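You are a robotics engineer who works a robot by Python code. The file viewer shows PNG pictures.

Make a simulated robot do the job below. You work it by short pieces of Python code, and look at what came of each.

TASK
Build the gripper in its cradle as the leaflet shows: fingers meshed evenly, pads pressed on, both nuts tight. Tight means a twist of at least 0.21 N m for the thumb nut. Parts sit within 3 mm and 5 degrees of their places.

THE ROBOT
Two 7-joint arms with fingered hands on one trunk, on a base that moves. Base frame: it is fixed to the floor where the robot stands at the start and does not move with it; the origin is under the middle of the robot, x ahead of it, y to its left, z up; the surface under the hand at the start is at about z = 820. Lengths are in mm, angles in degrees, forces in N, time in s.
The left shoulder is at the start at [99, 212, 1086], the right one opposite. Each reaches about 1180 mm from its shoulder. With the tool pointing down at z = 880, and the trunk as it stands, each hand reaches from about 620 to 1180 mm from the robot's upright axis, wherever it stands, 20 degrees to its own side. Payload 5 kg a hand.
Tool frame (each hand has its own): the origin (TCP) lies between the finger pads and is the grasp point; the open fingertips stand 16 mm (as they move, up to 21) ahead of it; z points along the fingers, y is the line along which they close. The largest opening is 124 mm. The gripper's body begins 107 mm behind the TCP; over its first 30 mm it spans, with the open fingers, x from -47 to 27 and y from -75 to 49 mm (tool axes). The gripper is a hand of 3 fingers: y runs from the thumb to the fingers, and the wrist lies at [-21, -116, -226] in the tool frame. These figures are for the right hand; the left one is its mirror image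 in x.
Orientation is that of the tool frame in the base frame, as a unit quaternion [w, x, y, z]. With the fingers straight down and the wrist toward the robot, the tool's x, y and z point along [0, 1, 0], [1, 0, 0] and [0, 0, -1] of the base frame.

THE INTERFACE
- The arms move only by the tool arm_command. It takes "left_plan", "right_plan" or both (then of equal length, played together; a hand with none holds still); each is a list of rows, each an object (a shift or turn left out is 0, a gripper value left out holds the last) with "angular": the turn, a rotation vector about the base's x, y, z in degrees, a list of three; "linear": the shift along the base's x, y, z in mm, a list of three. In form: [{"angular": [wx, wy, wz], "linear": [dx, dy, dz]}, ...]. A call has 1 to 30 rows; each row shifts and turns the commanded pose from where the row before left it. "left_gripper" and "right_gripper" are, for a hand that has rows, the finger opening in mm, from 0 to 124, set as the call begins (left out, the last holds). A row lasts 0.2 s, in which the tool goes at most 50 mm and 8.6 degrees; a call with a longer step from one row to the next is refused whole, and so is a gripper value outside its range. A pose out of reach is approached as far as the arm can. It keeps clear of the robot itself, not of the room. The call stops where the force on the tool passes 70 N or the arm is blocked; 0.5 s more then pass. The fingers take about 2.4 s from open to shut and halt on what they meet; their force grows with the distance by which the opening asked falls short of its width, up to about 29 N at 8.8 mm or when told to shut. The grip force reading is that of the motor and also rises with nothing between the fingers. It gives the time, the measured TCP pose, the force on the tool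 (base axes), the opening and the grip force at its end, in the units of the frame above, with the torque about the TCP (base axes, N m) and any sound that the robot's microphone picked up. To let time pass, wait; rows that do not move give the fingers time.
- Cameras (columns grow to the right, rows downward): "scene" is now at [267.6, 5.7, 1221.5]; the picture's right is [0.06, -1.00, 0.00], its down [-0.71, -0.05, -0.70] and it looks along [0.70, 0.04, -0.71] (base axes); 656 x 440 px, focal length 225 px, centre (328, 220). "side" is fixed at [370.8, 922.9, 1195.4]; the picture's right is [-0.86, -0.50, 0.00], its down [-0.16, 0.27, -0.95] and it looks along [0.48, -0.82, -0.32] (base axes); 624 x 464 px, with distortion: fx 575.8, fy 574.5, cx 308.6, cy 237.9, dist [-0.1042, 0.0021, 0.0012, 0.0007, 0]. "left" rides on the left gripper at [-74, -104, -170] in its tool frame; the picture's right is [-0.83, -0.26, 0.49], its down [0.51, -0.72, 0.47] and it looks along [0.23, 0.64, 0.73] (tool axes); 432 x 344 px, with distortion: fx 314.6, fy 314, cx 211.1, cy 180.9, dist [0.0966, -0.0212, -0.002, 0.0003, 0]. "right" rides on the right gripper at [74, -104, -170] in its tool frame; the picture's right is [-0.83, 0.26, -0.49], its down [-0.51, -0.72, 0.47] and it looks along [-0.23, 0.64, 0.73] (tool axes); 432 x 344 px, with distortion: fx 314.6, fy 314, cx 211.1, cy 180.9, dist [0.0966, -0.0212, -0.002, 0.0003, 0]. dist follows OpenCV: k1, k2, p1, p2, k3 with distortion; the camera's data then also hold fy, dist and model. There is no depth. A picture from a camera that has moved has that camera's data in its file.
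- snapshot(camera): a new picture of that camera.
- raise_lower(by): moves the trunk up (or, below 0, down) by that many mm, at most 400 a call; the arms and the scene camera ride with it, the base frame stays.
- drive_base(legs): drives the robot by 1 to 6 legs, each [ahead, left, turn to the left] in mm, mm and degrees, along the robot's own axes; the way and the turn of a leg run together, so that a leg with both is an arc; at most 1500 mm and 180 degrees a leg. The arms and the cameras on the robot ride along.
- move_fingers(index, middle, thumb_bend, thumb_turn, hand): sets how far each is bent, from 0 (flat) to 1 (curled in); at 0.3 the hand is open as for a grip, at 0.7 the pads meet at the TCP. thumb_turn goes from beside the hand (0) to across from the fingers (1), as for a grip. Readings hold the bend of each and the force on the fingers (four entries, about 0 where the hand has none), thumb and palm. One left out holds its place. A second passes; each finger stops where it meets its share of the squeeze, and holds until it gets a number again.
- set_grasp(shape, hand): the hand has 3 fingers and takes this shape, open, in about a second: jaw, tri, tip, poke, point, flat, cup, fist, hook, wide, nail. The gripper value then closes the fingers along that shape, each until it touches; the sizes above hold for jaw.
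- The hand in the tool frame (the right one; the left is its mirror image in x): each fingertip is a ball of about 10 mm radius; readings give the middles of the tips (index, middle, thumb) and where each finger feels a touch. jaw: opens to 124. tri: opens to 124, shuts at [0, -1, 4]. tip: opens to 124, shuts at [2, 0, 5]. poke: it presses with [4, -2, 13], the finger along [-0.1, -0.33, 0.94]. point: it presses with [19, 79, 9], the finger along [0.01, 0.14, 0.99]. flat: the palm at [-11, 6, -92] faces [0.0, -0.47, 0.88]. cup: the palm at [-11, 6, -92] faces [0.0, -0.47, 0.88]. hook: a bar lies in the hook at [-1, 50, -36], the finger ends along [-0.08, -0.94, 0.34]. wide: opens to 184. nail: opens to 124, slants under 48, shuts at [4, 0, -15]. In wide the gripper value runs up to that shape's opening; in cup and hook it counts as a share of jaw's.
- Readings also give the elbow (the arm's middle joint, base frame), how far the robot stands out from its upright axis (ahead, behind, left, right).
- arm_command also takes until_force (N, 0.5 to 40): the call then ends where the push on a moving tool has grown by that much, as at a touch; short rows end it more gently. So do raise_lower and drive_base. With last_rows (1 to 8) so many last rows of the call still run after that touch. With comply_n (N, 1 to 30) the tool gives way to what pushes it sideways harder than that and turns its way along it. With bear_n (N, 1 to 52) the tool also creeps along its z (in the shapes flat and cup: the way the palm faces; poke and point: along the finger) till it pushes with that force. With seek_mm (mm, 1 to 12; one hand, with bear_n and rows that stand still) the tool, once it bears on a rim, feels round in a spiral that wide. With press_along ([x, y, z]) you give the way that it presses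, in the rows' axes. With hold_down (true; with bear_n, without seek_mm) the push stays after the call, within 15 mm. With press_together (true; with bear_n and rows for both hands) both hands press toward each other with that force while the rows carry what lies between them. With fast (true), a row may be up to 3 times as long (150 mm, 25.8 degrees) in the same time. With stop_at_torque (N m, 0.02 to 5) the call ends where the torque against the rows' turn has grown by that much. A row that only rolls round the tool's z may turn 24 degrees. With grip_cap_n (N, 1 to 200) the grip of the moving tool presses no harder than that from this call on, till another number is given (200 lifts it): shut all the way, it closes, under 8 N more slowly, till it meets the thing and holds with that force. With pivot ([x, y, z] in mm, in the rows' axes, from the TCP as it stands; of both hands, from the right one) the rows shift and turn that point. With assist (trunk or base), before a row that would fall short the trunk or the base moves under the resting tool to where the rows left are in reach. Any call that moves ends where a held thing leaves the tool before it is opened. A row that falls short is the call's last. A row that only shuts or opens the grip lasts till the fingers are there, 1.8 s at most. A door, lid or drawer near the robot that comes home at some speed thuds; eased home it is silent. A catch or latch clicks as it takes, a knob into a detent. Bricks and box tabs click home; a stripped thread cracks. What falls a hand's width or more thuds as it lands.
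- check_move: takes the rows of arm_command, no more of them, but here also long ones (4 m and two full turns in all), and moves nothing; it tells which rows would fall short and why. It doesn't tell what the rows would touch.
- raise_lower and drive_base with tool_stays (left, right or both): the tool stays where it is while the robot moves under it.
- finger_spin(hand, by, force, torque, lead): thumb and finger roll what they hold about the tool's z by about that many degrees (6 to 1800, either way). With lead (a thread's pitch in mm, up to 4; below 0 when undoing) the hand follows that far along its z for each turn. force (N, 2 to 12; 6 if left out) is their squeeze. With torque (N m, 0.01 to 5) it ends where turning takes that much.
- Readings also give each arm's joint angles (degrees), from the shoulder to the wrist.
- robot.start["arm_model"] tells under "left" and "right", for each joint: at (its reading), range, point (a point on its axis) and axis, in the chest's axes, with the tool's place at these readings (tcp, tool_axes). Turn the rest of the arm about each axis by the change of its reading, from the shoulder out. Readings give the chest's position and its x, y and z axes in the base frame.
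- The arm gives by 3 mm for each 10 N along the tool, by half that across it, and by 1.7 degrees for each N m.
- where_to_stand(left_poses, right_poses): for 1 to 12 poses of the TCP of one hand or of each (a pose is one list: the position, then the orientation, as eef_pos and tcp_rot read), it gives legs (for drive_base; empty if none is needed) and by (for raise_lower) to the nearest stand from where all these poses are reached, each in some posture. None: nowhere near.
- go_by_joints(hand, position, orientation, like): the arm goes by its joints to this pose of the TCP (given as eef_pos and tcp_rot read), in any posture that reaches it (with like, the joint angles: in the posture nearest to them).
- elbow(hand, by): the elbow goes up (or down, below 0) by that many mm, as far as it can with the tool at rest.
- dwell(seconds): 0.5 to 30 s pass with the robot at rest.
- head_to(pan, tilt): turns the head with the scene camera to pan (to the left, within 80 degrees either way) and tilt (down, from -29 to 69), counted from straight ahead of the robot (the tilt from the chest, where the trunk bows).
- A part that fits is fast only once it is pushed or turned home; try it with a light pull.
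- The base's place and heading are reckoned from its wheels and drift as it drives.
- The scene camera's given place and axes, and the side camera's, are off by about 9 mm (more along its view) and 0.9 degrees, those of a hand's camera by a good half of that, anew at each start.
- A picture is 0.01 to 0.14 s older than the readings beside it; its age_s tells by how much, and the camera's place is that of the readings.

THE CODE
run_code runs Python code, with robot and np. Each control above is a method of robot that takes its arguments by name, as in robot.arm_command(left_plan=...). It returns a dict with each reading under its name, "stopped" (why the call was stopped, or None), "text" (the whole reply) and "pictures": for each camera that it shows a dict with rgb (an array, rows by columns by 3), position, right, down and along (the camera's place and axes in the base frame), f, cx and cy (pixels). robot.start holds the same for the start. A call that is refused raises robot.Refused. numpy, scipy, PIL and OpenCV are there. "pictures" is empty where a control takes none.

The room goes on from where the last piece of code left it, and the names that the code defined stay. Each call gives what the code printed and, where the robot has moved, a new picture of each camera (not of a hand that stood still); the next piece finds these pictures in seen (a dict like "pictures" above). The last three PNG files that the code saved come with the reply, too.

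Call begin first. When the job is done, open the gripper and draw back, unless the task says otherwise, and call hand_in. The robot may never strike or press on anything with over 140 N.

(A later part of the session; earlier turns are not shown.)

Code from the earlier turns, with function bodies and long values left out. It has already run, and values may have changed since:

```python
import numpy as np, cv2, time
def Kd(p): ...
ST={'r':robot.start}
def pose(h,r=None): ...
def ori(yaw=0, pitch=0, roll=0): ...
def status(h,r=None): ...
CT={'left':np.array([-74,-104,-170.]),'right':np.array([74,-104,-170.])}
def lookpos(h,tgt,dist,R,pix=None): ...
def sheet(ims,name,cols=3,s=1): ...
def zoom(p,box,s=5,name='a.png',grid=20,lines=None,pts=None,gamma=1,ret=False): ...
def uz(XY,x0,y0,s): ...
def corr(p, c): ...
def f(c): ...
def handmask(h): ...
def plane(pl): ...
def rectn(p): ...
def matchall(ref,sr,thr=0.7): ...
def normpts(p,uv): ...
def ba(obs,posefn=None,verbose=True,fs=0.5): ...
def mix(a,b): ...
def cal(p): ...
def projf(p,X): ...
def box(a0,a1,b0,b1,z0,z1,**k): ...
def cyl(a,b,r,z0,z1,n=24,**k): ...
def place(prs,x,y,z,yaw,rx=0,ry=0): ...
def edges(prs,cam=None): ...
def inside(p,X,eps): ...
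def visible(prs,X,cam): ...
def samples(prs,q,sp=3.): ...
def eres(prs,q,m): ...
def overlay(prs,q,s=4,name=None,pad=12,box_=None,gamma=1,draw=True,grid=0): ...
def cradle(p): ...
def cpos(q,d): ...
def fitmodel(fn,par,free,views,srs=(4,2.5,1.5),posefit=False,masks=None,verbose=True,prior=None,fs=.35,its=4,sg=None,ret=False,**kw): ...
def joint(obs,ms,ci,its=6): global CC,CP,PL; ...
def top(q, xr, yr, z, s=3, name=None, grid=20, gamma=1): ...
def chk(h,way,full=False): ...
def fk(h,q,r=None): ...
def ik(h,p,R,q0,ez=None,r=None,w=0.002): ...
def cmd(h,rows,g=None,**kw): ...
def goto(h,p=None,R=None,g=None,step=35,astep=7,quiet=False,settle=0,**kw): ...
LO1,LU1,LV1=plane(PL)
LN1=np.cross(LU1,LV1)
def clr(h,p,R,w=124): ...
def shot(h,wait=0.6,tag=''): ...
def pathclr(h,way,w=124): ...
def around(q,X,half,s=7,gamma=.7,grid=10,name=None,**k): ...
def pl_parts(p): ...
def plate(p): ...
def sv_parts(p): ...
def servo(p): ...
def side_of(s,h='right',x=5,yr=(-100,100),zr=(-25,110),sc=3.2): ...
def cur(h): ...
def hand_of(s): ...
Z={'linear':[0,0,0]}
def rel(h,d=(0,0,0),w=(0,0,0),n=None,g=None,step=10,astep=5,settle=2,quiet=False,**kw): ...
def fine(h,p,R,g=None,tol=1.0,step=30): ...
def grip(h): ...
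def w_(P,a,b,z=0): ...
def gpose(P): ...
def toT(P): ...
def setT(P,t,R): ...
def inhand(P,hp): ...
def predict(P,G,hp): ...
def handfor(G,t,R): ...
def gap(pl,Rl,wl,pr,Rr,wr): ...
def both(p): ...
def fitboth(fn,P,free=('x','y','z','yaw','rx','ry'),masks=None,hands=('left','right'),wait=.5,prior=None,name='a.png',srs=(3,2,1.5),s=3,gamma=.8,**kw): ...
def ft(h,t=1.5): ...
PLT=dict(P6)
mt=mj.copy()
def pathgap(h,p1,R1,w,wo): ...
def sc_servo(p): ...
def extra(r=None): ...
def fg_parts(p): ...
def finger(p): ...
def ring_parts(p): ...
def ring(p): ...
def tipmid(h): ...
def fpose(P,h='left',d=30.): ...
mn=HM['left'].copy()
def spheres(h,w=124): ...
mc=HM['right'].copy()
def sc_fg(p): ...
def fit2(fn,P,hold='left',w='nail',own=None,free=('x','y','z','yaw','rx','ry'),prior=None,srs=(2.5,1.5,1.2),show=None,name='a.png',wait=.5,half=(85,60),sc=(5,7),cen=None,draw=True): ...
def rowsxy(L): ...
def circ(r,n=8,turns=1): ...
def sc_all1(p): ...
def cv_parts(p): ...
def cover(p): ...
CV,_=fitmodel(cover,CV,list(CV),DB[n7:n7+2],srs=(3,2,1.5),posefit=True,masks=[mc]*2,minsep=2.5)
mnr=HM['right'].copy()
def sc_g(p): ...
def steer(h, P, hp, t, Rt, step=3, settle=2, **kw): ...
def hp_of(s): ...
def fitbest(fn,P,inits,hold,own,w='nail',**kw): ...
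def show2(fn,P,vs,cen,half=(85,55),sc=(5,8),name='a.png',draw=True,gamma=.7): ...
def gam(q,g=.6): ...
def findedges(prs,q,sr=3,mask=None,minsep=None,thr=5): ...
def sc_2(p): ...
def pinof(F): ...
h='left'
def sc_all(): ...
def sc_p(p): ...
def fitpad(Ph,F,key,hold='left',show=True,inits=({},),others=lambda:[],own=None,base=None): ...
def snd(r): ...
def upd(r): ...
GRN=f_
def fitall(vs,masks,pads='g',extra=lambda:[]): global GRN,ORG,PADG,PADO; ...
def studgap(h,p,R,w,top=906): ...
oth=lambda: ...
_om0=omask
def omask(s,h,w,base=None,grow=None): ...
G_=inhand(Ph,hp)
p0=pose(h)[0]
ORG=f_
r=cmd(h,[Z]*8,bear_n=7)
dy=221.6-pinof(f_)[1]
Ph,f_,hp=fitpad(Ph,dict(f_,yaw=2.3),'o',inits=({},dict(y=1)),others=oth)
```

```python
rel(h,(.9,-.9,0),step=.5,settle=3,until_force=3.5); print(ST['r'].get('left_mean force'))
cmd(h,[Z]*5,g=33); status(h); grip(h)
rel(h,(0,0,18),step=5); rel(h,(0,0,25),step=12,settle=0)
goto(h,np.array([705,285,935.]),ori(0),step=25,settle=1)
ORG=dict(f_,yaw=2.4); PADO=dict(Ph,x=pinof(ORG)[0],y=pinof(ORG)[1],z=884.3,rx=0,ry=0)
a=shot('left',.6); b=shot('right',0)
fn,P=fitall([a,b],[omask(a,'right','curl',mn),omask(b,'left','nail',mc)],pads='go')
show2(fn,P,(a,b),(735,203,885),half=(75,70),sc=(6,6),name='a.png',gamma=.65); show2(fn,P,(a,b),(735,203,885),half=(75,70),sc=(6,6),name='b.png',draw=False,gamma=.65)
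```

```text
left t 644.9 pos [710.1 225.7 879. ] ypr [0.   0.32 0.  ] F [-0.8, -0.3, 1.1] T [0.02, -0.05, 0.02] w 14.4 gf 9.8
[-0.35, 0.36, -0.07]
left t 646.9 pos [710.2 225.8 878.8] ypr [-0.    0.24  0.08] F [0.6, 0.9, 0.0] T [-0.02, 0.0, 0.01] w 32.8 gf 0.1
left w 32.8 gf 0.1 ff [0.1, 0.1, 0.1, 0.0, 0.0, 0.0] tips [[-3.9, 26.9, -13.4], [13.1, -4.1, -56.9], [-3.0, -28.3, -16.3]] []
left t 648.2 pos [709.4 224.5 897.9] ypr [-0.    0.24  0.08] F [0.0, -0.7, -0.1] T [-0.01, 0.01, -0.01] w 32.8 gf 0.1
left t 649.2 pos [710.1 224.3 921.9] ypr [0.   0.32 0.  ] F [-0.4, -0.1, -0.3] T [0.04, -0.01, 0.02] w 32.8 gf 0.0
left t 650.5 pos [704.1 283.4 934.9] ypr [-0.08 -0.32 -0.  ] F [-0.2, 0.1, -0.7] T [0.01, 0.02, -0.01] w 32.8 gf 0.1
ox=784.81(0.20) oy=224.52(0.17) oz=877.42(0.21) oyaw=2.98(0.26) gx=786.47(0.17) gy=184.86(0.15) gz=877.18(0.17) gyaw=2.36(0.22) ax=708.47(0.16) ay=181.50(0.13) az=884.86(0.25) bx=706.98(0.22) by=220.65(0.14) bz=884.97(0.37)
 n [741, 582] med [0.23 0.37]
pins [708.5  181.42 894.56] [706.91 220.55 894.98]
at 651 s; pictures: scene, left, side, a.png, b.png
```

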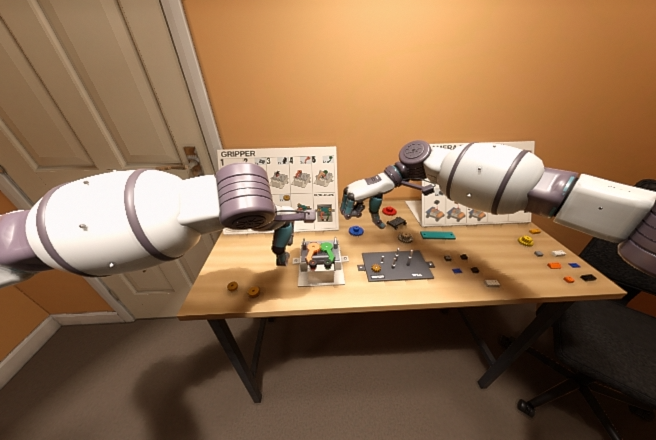

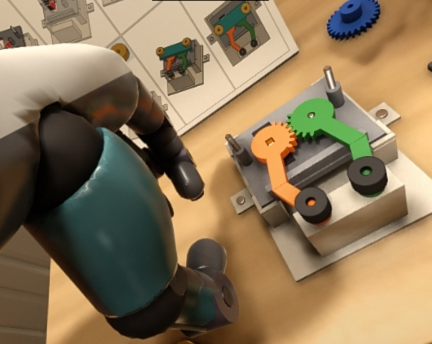

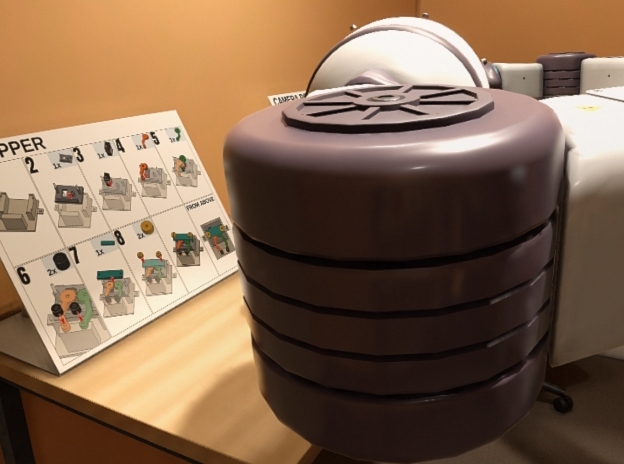

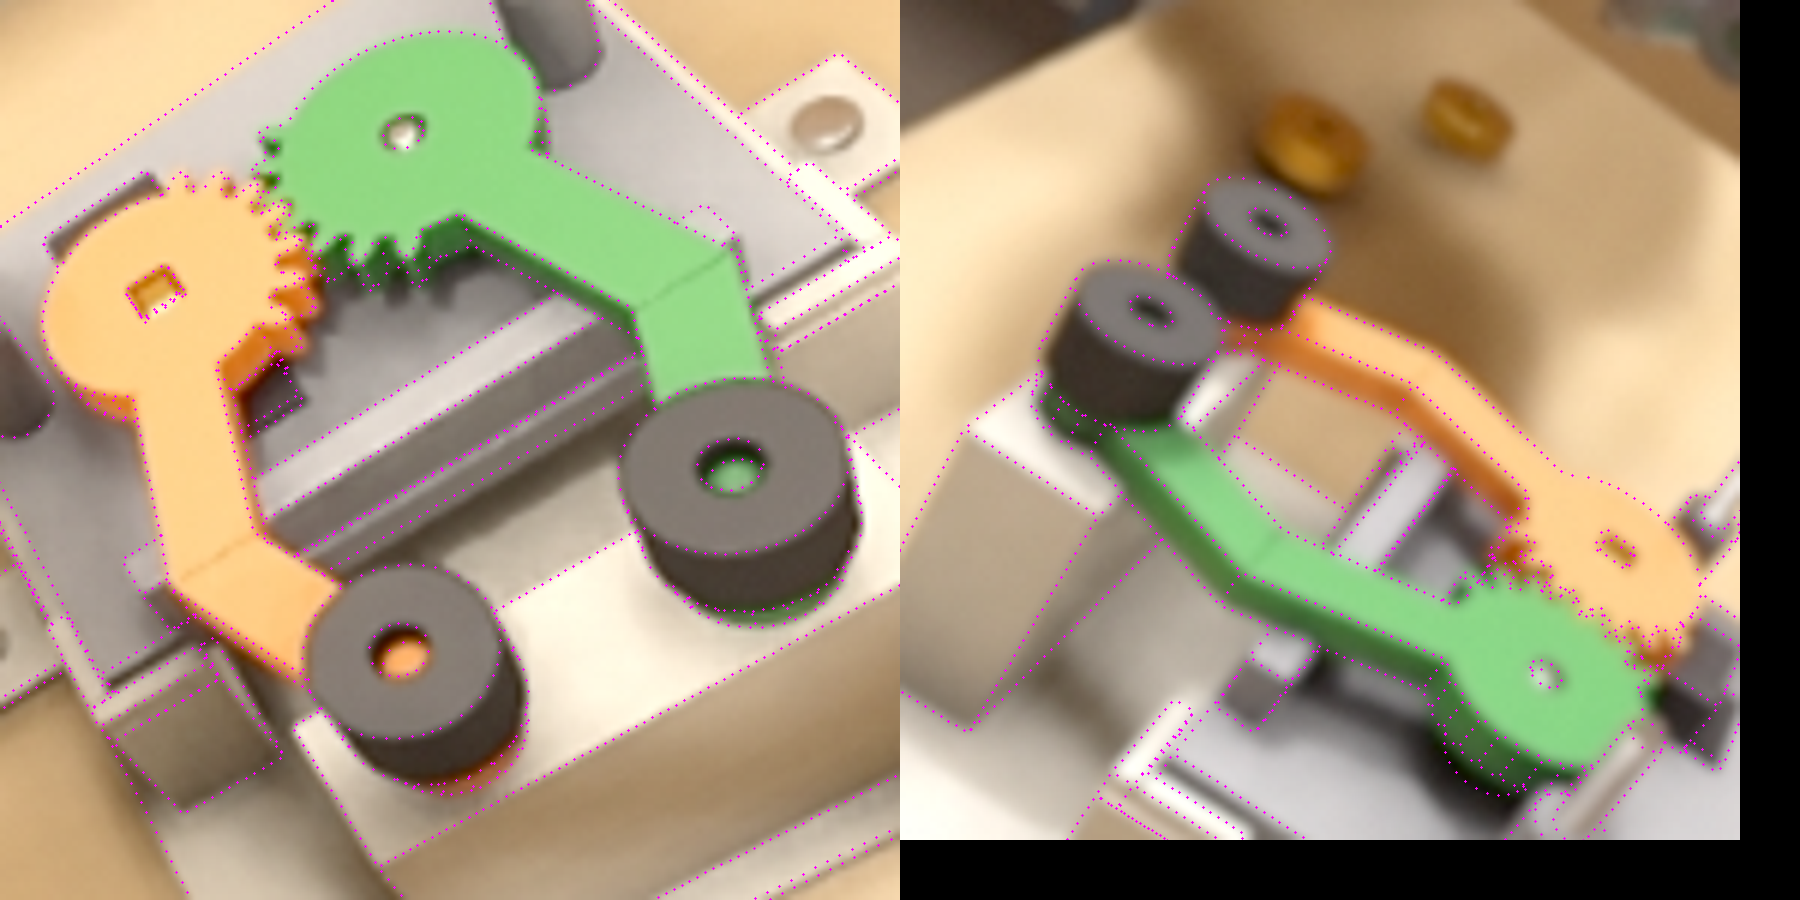

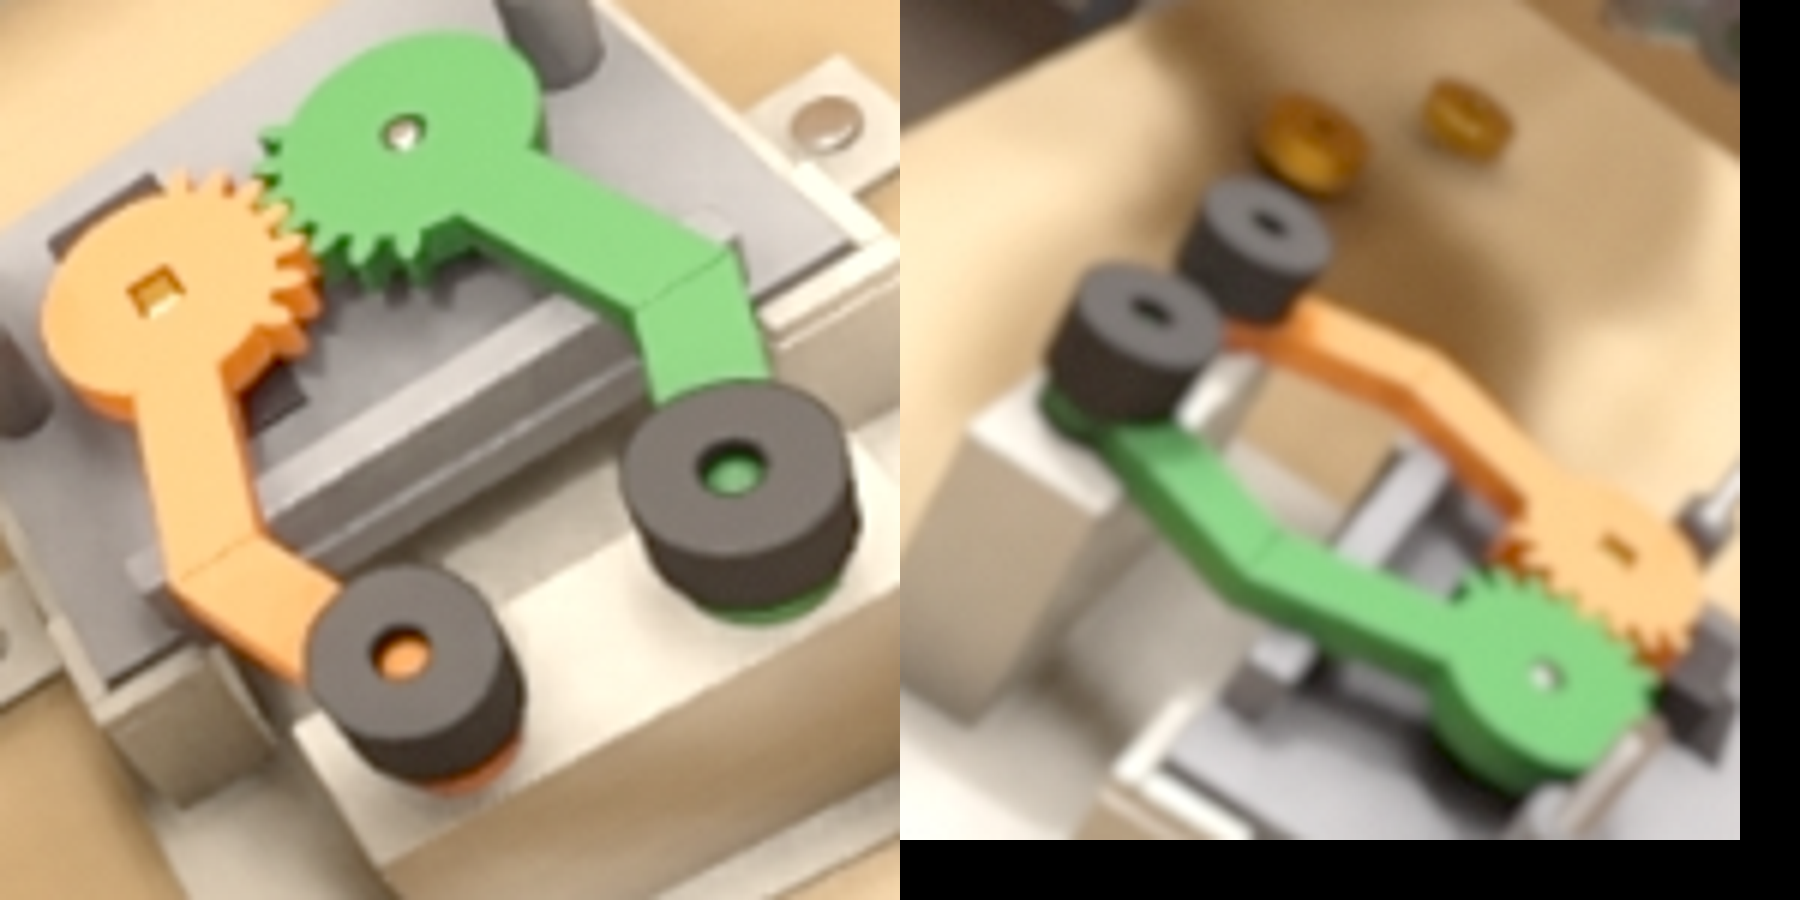

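```python
upd(robot.set_grasp(shape='tip',hand='left')); cmd(h,[Z]*14,g=0,grip_cap_n=10); grip(h)
print(spheres('left',0))
for yaw in (0,-20,-40):
    for F in (ORG,GRN):
        Rh=ori(yaw); ph=np.array([F['x'],F['y'],884.7+15]); print(yaw,studgap(h,ph,Rh,0),round(gap(ph,Rh,0,*pose('right'),'curl')),clr(h,ph,Rh,0))
```

```text
left w 0.0 gf 9.5 ff [0.0, 0.0, 0.1, 0.0, 0.0, 0.0] tips [[-3.6, 4.6, 4.8], [13.2, -3.1, -71.2], [0.9, -9.0, 2.8]] []
[[  -9.   10.    4.   11.]
 [  -9.   30.  -30.   16.]
 [  -9.   35.  -62.   17.]
 [  -9.   25. -100.   20.]
 [  16.   10.    4.   11.]
 [  16.   30.  -30.   16.]
 [  16.   35.  -62.   17.]
 [  16.   25. -100.   20.]
 [  -0.  -10.    2.   11.]
 [  -0.  -20.  -35.   16.]
 [  -0.  -50.  -85.   22.]
 [   5.  -20. -125.   36.]
 [  15.  -60. -165.   45.]
 [  21. -116. -226.   62.]
 [ -74. -104. -170.   25.]]
0 [-1.9, 43.2] 44 {'leaf': 142, 'leaf2': 405, 'wall': 308, 'zmin': 884}
0 [37.6, 3.8] 7 {'leaf': 142, 'leaf2': 369, 'wall': 308, 'zmin': 884}
-20 [2.5, 34.4] 36 {'leaf': 139, 'leaf2': 398, 'wall': 305, 'zmin': 884}
-20 [42.1, 2.6] 1 {'leaf': 139, 'leaf2': 362, 'wall': 305, 'zmin': 884}
-40 [8.8, 27.2] 30 {'leaf': 140, 'leaf2': 395, 'wall': 307, 'zmin': 884}
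-40 [48.0, 4.3] -4 {'leaf': 140, 'leaf2': 359, 'wall': 307, 'zmin': 884}
at 659 s; pictures: scene, left, side
```

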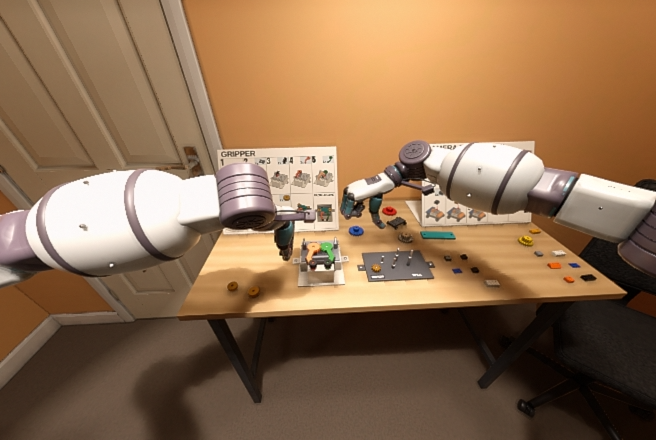

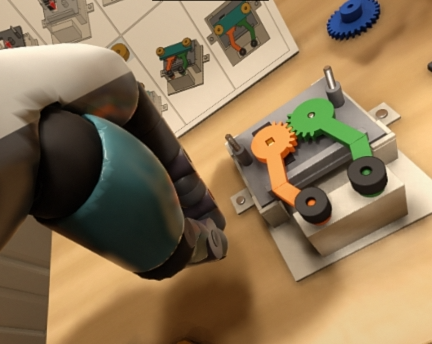

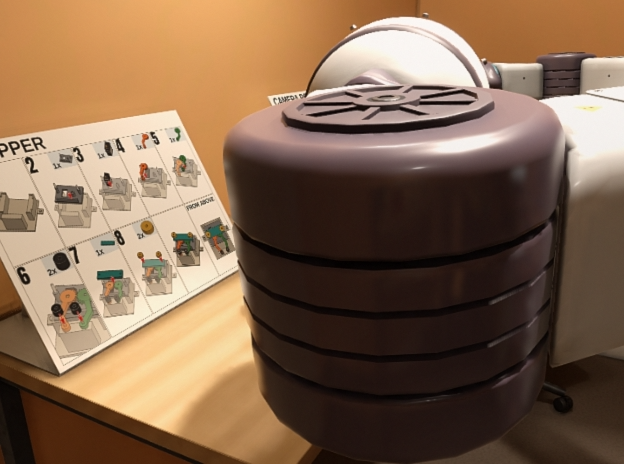

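```python
R0=ori(-2.6)
for dx in (0,-15,-30):
    print(dx,clr('right',np.array([907+dx,-213,815.]),R0,'nail'),clr('right',np.array([907+dx,-213,815.]),R0,46))
print(LO1,LU1,LV1,LN1)
wayr=[(np.array([800,40,990.]),ori(90,10)),(np.array([800,-150,990.]),ori(30,0)),(np.array([830,-240,930.]),ori(0,0))]
pathclr('right',wayr,'curl'); chk('right',wayr)
for p,R in wayr: goto('right',p,R)
Rh=ori(0)
for F in (ORG,GRN):
    c=np.array([F['x']-2,F['y'],0])-Rh.apply([-1.4,-2,0])
    goto(h,np.array([c[0],c[1],930.]),Rh,step=25); goto(h,np.array([c[0],c[1],905.]),Rh,step=8,settle=2,until_force=5)
    r=cmd(h,[Z]*8,bear_n=3); status(h); z0=pose(h)[0][2]
    r=cmd(h,[Z]*10,bear_n=10); status(h); grip(h); print(pose(h)[0][2]-z0,r['left_mean force'])
    rel(h,(0,0,32),step=6,settle=0)
```

```text
0 {'leaf': 316, 'leaf2': -1, 'wall': 189, 'zmin': 819} {'leaf': 316, 'leaf2': -3, 'wall': 195, 'zmin': 800}
-15 {'leaf': 324, 'leaf2': 11, 'wall': 204, 'zmin': 819} {'leaf': 324, 'leaf2': 9, 'wall': 210, 'zmin': 800}
-30 {'leaf': 332, 'leaf2': 24, 'wall': 219, 'zmin': 819} {'leaf': 332, 'leaf2': 22, 'wall': 225, 'zmin': 800}
[923.92 552.56 828.19] [ 0.05 -1.    0.01] [0.5  0.03 0.87] [-0.86 -0.04  0.5 ]
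[800.  40. 990.] {'leaf': 159, 'leaf2': 180, 'wall': 230, 'zmin': 912}
[ 800. -150.  990.] {'leaf': 208, 'leaf2': 189, 'wall': 279, 'zmin': 980}
[ 830. -240.  930.] {'leaf': 323, 'leaf2': 138, 'wall': 282, 'zmin': 939}
right every row is in reach
right t 659.6 pos [801.   39.8 990.3] ypr [89.88  9.98  0.01] F [0.1, 0.2, -0.6] T [0.01, 0.0, 0.03] w 94.2 gf 0.0
right t 662.0 pos [ 796.2 -147.9  990.1] ypr [30.1   0.16 -0.04] F [-0.2, -0.6, 0.6] T [0.02, -0.01, -0.02] w 94.2 gf 0.1
right t 663.7 pos [ 833.4 -241.3  930.5] ypr [0.16 0.16 0.16] F [-0.6, -0.5, 0.5] T [0.0, 0.0, -0.01] w 94.2 gf 0.1
left t 665.0 pos [785.9 227.3 930.5] ypr [ 0.16 -0.32  0.16] F [0.9, -0.6, 0.1] T [-0.01, -0.01, -0.01] w 0.0 gf 10.2
left t 666.6 pos [785.4 225.9 902.8] ypr [-0.    0.49  0.32] F [0.3, -0.9, -0.4] T [-0.02, 0.01, -0.04] w 0.0 gf 10.4
left t 668.8 pos [785.  225.2 900.6] ypr [-0.    0.49  0.16] F [-0.3, 0.2, 4.3] T [-0.01, 0.04, 0.01] w 0.0 gf 7.7
left t 671.1 pos [783.4 224.9 901. ] ypr [-0.16  0.49  0.  ] F [-1.2, -0.6, 9.4] T [-0.04, 0.09, 0.01] w 0.0 gf 10.1
left w 0.0 gf 10.1 ff [0.0, 0.0, 0.0, 0.1, 0.0, 0.0] tips [[-3.9, 4.7, 4.6], [13.6, -3.2, -71.7], [0.9, -9.0, 2.8]] []
0.39999999999997726 [-0.86, -0.18, 9.1]
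left t 672.8 pos [785.  227.4 926.5] ypr [-0.16  0.49  0.16] F [-0.2, -0.2, 0.8] T [-0.01, 0.01, 0.0] w 0.0 gf 9.9
left t 673.7 pos [786.2 183.6 931.8] ypr [ 0.16 -0.16 -0.32] F [0.4, -0.1, 0.3] T [-0.04, 0.01, -0.01] w 0.0 gf 10.0
left t 675.3 pos [786.2 188.7 904.4] ypr [ 0.   -0.16  0.16] F [0.2, -0.4, -0.6] T [-0.02, 0.01, -0.03] w 0.0 gf 9.9
left t 677.1 pos [786.1 187.3 900.7] ypr [ 0.   -0.16  0.  ] F [-0.4, 1.4, 2.6] T [-0.02, -0.01, -0.01] w 0.0 gf 9.8
left t 679.4 pos [785.9 187.2 900.5] ypr [0.   0.16 0.  ] F [0.4, 0.2, 9.2] T [-0.07, -0.02, 0.01] w 0.0 gf 9.8
left w 0.0 gf 9.8 ff [0.0, 0.0, 0.0, 0.1, 0.0, 0.1] tips [[-3.9, 4.7, 4.6], [13.6, -3.2, -71.7], [0.9, -9.0, 2.8]] []
-0.20000000000004547 [0.43, 0.78, 9.29]
left t 681.0 pos [786.  187.6 927.5] ypr [ 0.16 -0.08  0.08] F [0.4, -0.3, -0.8] T [0.0, 0.02, -0.01] w 0.0 gf 10.2
at 681 s; pictures: scene, right, left, side
```

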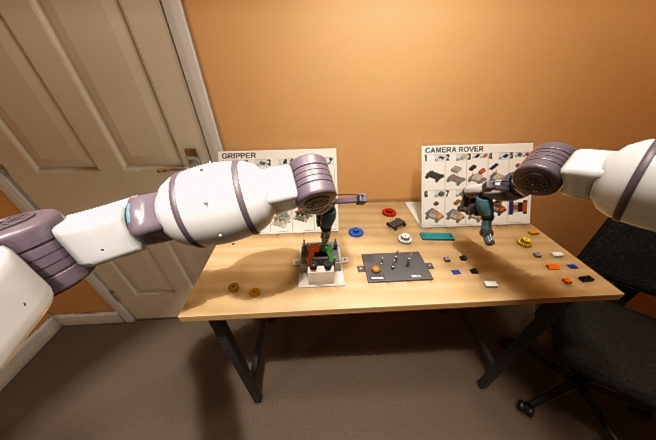

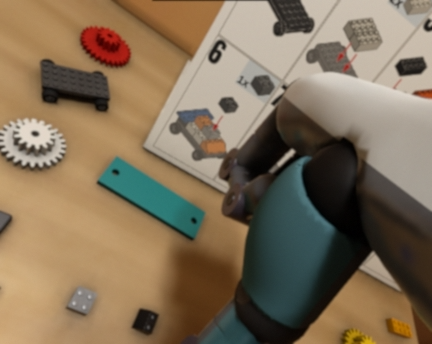

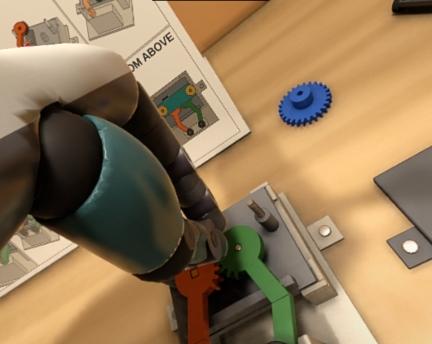

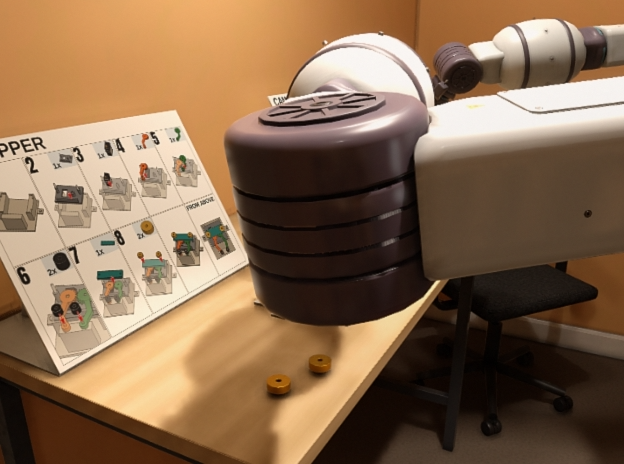

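```python
goto('left',np.array([780,300,960.]),ori(-10),g=60)
c1=shot('right',.5)
goto('right',np.array([850,-275,905.]),ori(-15),settle=1); c2=shot('right',.7)
CV,dp=fitmodel(cover,CV,['x','y','z','yaw'],[c1,c2],srs=(4,2.5,1.5),masks=[mc,mc],thr=4,prior=dict(z=1))
i1=top(cal(c1),(740,1000),(-330,-80),821,3,None); i2=top(cal(c2),(740,1000),(-330,-80),821,3,None)
sheet([i1,i2],'a.png',2)
```

```text
left t 682.3 pos [780.4 300.9 957.1] ypr [-9.82  0.4   0.12] F [0.8, 1.2, -0.4] T [-0.02, -0.02, 0.0] w 58.4 gf 0.1
right t 684.1 pos [ 850.2 -275.8  904.6] ypr [-14.86   0.16   0.02] F [0.8, -0.7, -0.2] T [-0.05, 0.01, 0.01] w 94.2 gf 0.1
x=906.90(0.27) y=-209.34(0.09) z=818.96(0.39) yaw=-2.70(0.15)
 n [68, 85] med [0.13 0.09]
at 685 s; pictures: scene, right, left, side, a.png
```

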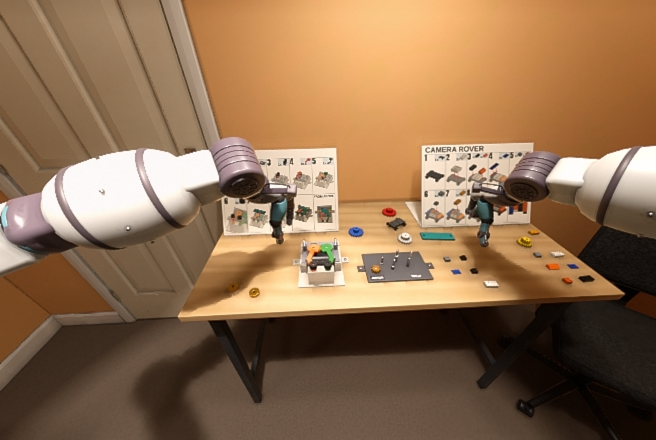

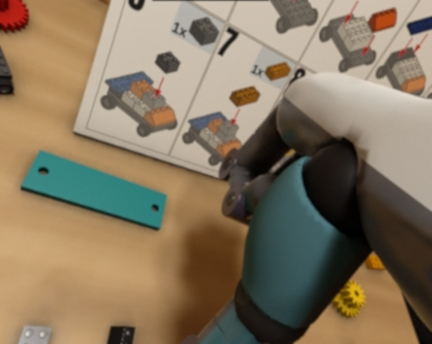

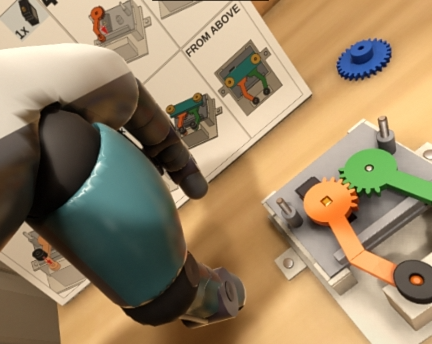

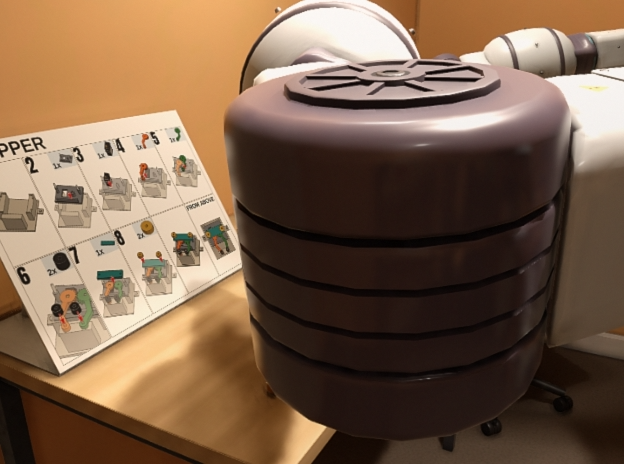

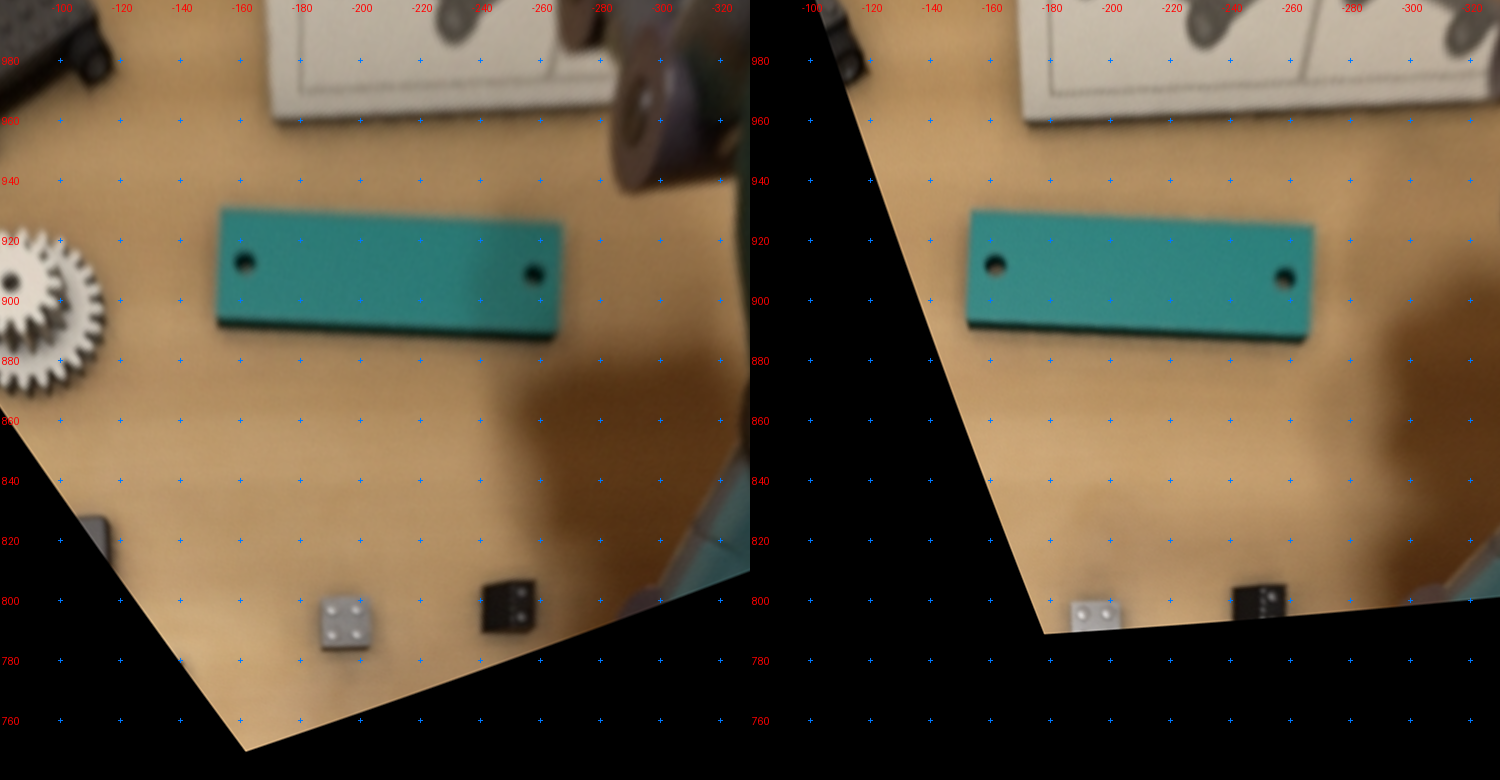

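```python
h='right'; R0=ori(0)
goto(h,np.array([860,-215,900.]),R0)
upd(robot.set_grasp(shape='tip',hand=h)); upd(robot.dwell(seconds=1.5)); cmd(h,[Z]*14,g=0,grip_cap_n=10); grip(h); tm=tipmid(h); print(tm)
c=np.array([CV['x']-3,CV['y'],0])-R0.apply([tm[0],tm[1],0]); print(c,clr(h,np.array([c[0],c[1],840.]),R0,0))
goto(h,np.array([c[0],c[1],865.]),R0,step=15); goto(h,np.array([c[0],c[1],846.]),R0,step=5,settle=2,until_force=5)
r=cmd(h,[Z]*8,bear_n=3); status(h); grip(h)
r=cmd(h,rowsxy([(-2.5,0)]*13)+[Z]*2,bear_n=3); status(h)
rel(h,(0,0,25),step=6,settle=0)
goto(h,np.array([835,-240,900.]),R0,settle=1); c1=shot(h,.7)
CV,dp=fitmodel(cover,dict(CV,x=CV['x']-32,z=819.5),['x','y','yaw'],[c1],srs=(7,4,2.5,1.5),masks=[mt],thr=4)
sheet([overlay(cover(CV),cal(c1),3)],'a.png',1)
```

```text
right t 686.0 pos [ 859.1 -214.1  901.1] ypr [-0.   -0.24 -0.08] F [0.3, 0.1, 0.2] T [0.0, -0.01, -0.01] w 94.2 gf 0.0
right w 0.1 gf 10.1 ff [0.0, 0.0, 0.0, 0.1, 0.0, 0.1] tips [[4.3, 6.7, 6.5], [-12.8, -5.1, -63.1], [-0.2, -8.3, 4.8]] []
[ 2.05 -0.8   5.65]
[ 904.7  -211.39    0.  ] {'leaf': 330, 'leaf2': 27, 'wall': 210, 'zmin': 825}
right t 698.0 pos [ 902.8 -213.5  864.3] ypr [-0.08 -0.32 -0.  ] F [0.2, 0.1, -0.5] T [0.01, -0.01, -0.04] w 0.1 gf 9.5
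right t 699.7 pos [ 908.6 -209.1  844.4] ypr [ 0.16  0.32 -0.  ] F [0.6, 0.6, -0.4] T [0.03, -0.01, 0.01] w 0.1 gf 9.5
right t 701.5 pos [ 909.  -208.9  844.2] ypr [ 0.16  0.32 -0.  ] F [1.4, -0.3, 4.0] T [0.02, 0.02, -0.01] w 0.1 gf 9.8
right w 0.1 gf 9.8 ff [0.0, 0.0, 0.1, 0.0, 0.0, 0.0] tips [[4.3, 5.6, 5.3], [-13.1, -4.7, -56.6], [-0.7, -10.2, 5.3]] []
right t 704.7 pos [ 874.4 -210.6  846.1] ypr [ 0.16  0.24 -0.08] F [0.6, 0.4, 2.4] T [0.0, 0.03, -0.01] w 0.1 gf 10.5
right t 706.1 pos [ 874.4 -209.8  869.3] ypr [ 0.16  0.32 -0.  ] F [0.2, 0.9, 0.1] T [-0.01, -0.01, -0.03] w 0.1 gf 10.3
right t 707.1 pos [ 836.  -239.8  899.2] ypr [ 0.   -0.   -0.16] F [-0.1, 0.0, -0.1] T [-0.01, -0.01, 0.04] w 0.1 gf 10.1
x=873.32(0.14) y=-209.00(0.15) yaw=-1.74(0.25)
 n [54] med [0.07]
at 708 s; pictures: scene, right, side, a.png
```

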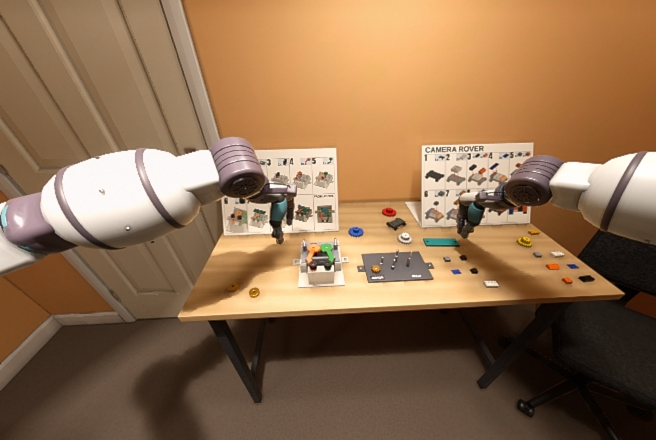

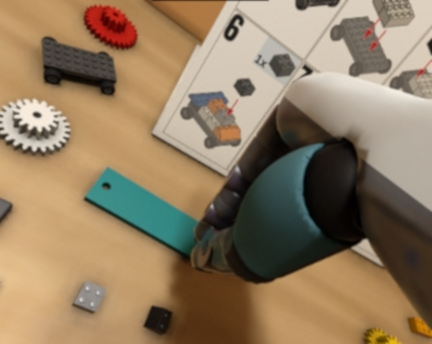

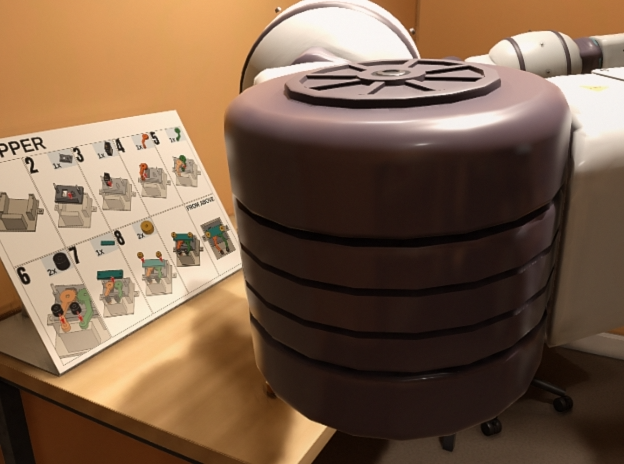

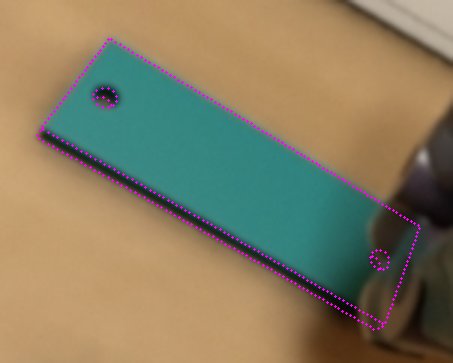

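```python
upd(robot.set_grasp(shape='nail',hand=h)); upd(robot.dwell(seconds=1)); cmd(h,[Z]*14,g=46); grip(h); tm=tipmid(h); print(tm)
cc=np.array(w_(PLT,7.24,0,28.3)); print(cc)
Rc=ori(2.6); pc=cc+[0,-4,-5]
for yaw in (-60,-72,-90,-105,-117):
  for pit in (5,20):
    for d in (280,310):
        R1=ori(yaw,pit); pw=lookpos('left',cc+[0,10,10],d,R1,(305,165))
        g_=min(gap(pw,R1,'curl',pc+[0,0,z_],Rc,'nail') for z_ in (0,25,50))
        print(yaw,pit,d,pw.round(),round(g_),clr('left',pw,R1,'curl'),(pw+R1.apply(CT['left'])).round())
chk(h,[(np.array([873,-213,816.]),ori(-1.7)),(np.array([860,-213,940.]),ori(0)),(pc+[0,0,60],Rc),(pc,Rc)])
```

```text
right w 46.1 gf 0.1 ff [0.0, 0.0, 0.0, 0.1, 0.0, 0.0] tips [[3.0, 32.8, -15.2], [-13.5, -4.9, -56.8], [2.9, -34.1, -16.4]] []
[  2.95  -0.65 -15.8 ]
[799.19 205.58 885.01]
-60 5 280 [842. 311. 949.] 35 {'leaf': 119, 'leaf2': 463, 'wall': 252, 'zmin': 948} [ 719.  377. 1109.]
-60 5 310 [833. 328. 972.] 49 {'leaf': 137, 'leaf2': 486, 'wall': 260, 'zmin': 971} [ 710.  394. 1132.]
-60 20 280 [836. 321. 931.] 54 {'leaf': 121, 'leaf2': 484, 'wall': 265, 'zmin': 903} [ 694.  420. 1055.]
-60 20 310 [825. 343. 948.] 75 {'leaf': 139, 'leaf2': 510, 'wall': 275, 'zmin': 921} [ 683.  442. 1072.]
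-72 5 280 [861. 300. 949.] 30 {'leaf': 106, 'leaf2': 448, 'wall': 234, 'zmin': 948} [ 754.  390. 1109.]
-72 5 310 [856. 319. 972.] 44 {'leaf': 121, 'leaf2': 470, 'wall': 238, 'zmin': 971} [ 749.  409. 1132.]
-72 20 280 [857. 311. 931.] 49 {'leaf': 105, 'leaf2': 469, 'wall': 246, 'zmin': 903} [ 739.  437. 1055.]
-72 20 310 [851. 335. 948.] 70 {'leaf': 118, 'leaf2': 496, 'wall': 251, 'zmin': 921} [ 733.  461. 1072.]
-90 5 280 [884. 277. 949.] 16 {'leaf': 94, 'leaf2': 415, 'wall': 169, 'zmin': 948} [ 810.  396. 1109.]
-90 5 310 [885. 296. 972.] 37 {'leaf': 104, 'leaf2': 437, 'wall': 167, 'zmin': 971} [ 812.  415. 1132.]
-90 20 280 [884. 289. 931.] 36 {'leaf': 73, 'leaf2': 437, 'wall': 166, 'zmin': 903} [ 810.  445. 1055.]
-90 20 310 [885. 313. 948.] 62 {'leaf': 80, 'leaf2': 462, 'wall': 163, 'zmin': 921} [ 812.  470. 1072.]
-105 5 280 [897. 253. 949.] 4 {'leaf': 63, 'leaf2': 389, 'wall': 123, 'zmin': 948} [ 857.  387. 1109.]
-105 5 310 [903. 271. 972.] 30 {'leaf': 68, 'leaf2': 407, 'wall': 116, 'zmin': 971} [ 863.  405. 1132.]
-105 20 280 [900. 264. 931.] 21 {'leaf': 38, 'leaf2': 407, 'wall': 104, 'zmin': 903} [ 869.  434. 1055.]
-105 20 310 [907. 288. 948.] 47 {'leaf': 39, 'leaf2': 429, 'wall': 95, 'zmin': 921} [ 877.  458. 1072.]
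-117 5 280 [902. 232. 949.] -2 {'leaf': 42, 'leaf2': 368, 'wall': 95, 'zmin': 948} [ 891.  371. 1109.]
-117 5 310 [912. 248. 972.] 23 {'leaf': 44, 'leaf2': 384, 'wall': 84, 'zmin': 971} [ 901.  388. 1132.]
-117 20 280 [908. 242. 931.] 12 {'leaf': 6, 'leaf2': 383, 'wall': 63, 'zmin': 903} [ 913.  415. 1055.]
-117 20 310 [920. 264. 948.] 37 {'leaf': 4, 'leaf2': 402, 'wall': 50, 'zmin': 921} [ 926.  436. 1072.]
right every row is in reach
at 717 s; pictures: scene, right, side
```

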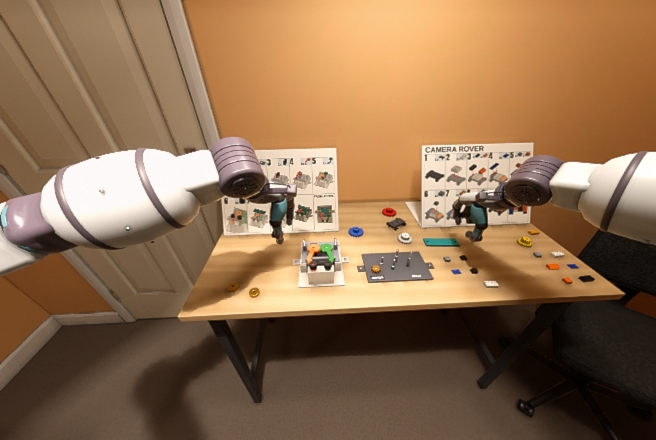

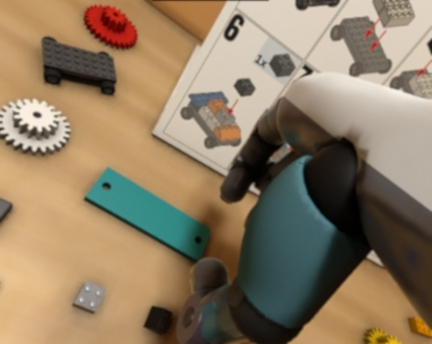

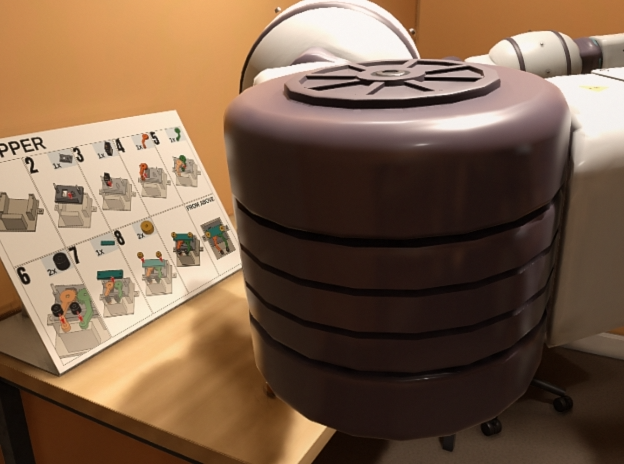

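```python
upd(robot.set_grasp(shape='wide',hand='left')); upd(robot.dwell(seconds=1)); upd(robot.move_fingers(index=1,middle=1,hand='left')); upd(robot.dwell(seconds=3))
RL=ori(-85,15); PL=lookpos('left',cc+[0,10,10],290,RL,(305,165)); print(PL,min(gap(PL,RL,'curl',pc+[0,0,z_],Rc,'nail') for z_ in (0,25,50)))
wl=[(np.array([830,320,975.]),ori(-55,5)),(PL,RL)]
pathclr('left',wl,'curl'); chk('left',wl)
for p,R in wl: goto('left',p,R,settle=1)
h='right'; Rg=ori(CV['yaw']); tgt=np.array([CV['x'],CV['y'],0])-Rg.apply([3.6,-.7,0]); print(tgt,clr(h,np.array([tgt[0],tgt[1],815.]),Rg,'nail'))
fine(h,np.array([tgt[0],tgt[1],850.]),Rg,step=15)
fine(h,np.array([tgt[0],tgt[1],828.]),Rg,step=6)
c2=shot(h,.6)
Cx,dp=fitmodel(cover,dict(CV,z=820),['x','y','yaw'],[c2],srs=(4,2.5,1.5),masks=[mnr],thr=4)
p,R=pose(h); print(R.inv().apply(np.array([Cx['x'],Cx['y'],Cx['z']])-p)); grip(h)
sheet([overlay(cover(Cx),cal(c2),4)],'a.png',1)
```

```text
[877.23 300.02 943.64] 42.39265328449939
[830. 320. 975.] {'leaf': 141, 'leaf2': 479, 'wall': 262, 'zmin': 966}
[877.2 300.  943.6] {'leaf': 96, 'leaf2': 448, 'wall': 188, 'zmin': 925}
left every row is in reach
left t 725.2 pos [829.5 320.3 975.4] ypr [-55.27   5.01  -0.12] F [0.0, 0.2, 0.5] T [0.01, 0.0, 0.0] w 76.6 gf 0.1
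left t 727.1 pos [877.5 298.5 944. ] ypr [-85.02  15.07  -0.08] F [0.6, 0.7, -1.0] T [0.0, 0.0, 0.02] w 75.5 gf 0.1
[ 873.91 -212.62    0.  ] {'leaf': 335, 'leaf2': 26, 'wall': 222, 'zmin': 819}
right t 730.4 pos [ 873.9 -211.9  850. ] ypr [-1.7   0.32  0.  ] F [0.0, 0.3, -0.6] T [-0.05, -0.01, 0.05] w 46.1 gf 0.1
right t 733.3 pos [ 873.8 -213.   827.2] ypr [-1.78 -0.16 -0.  ] F [0.7, 0.3, 0.2] T [-0.02, 0.01, -0.02] w 46.1 gf 0.0
x=874.10(0.15) y=-209.99(0.20) yaw=-1.76(0.23)
 n [85] med [0.09]
[2.91 0.25 7.2 ]
right w 46.1 gf 0.1 ff [0.1, 0.1, 0.0, 0.0, 0.0, 0.0] tips [[3.0, 32.8, -15.2], [-13.5, -4.9, -56.8], [2.9, -34.1, -16.4]] []
at 734 s; pictures: scene, right, left, side, a.png
```

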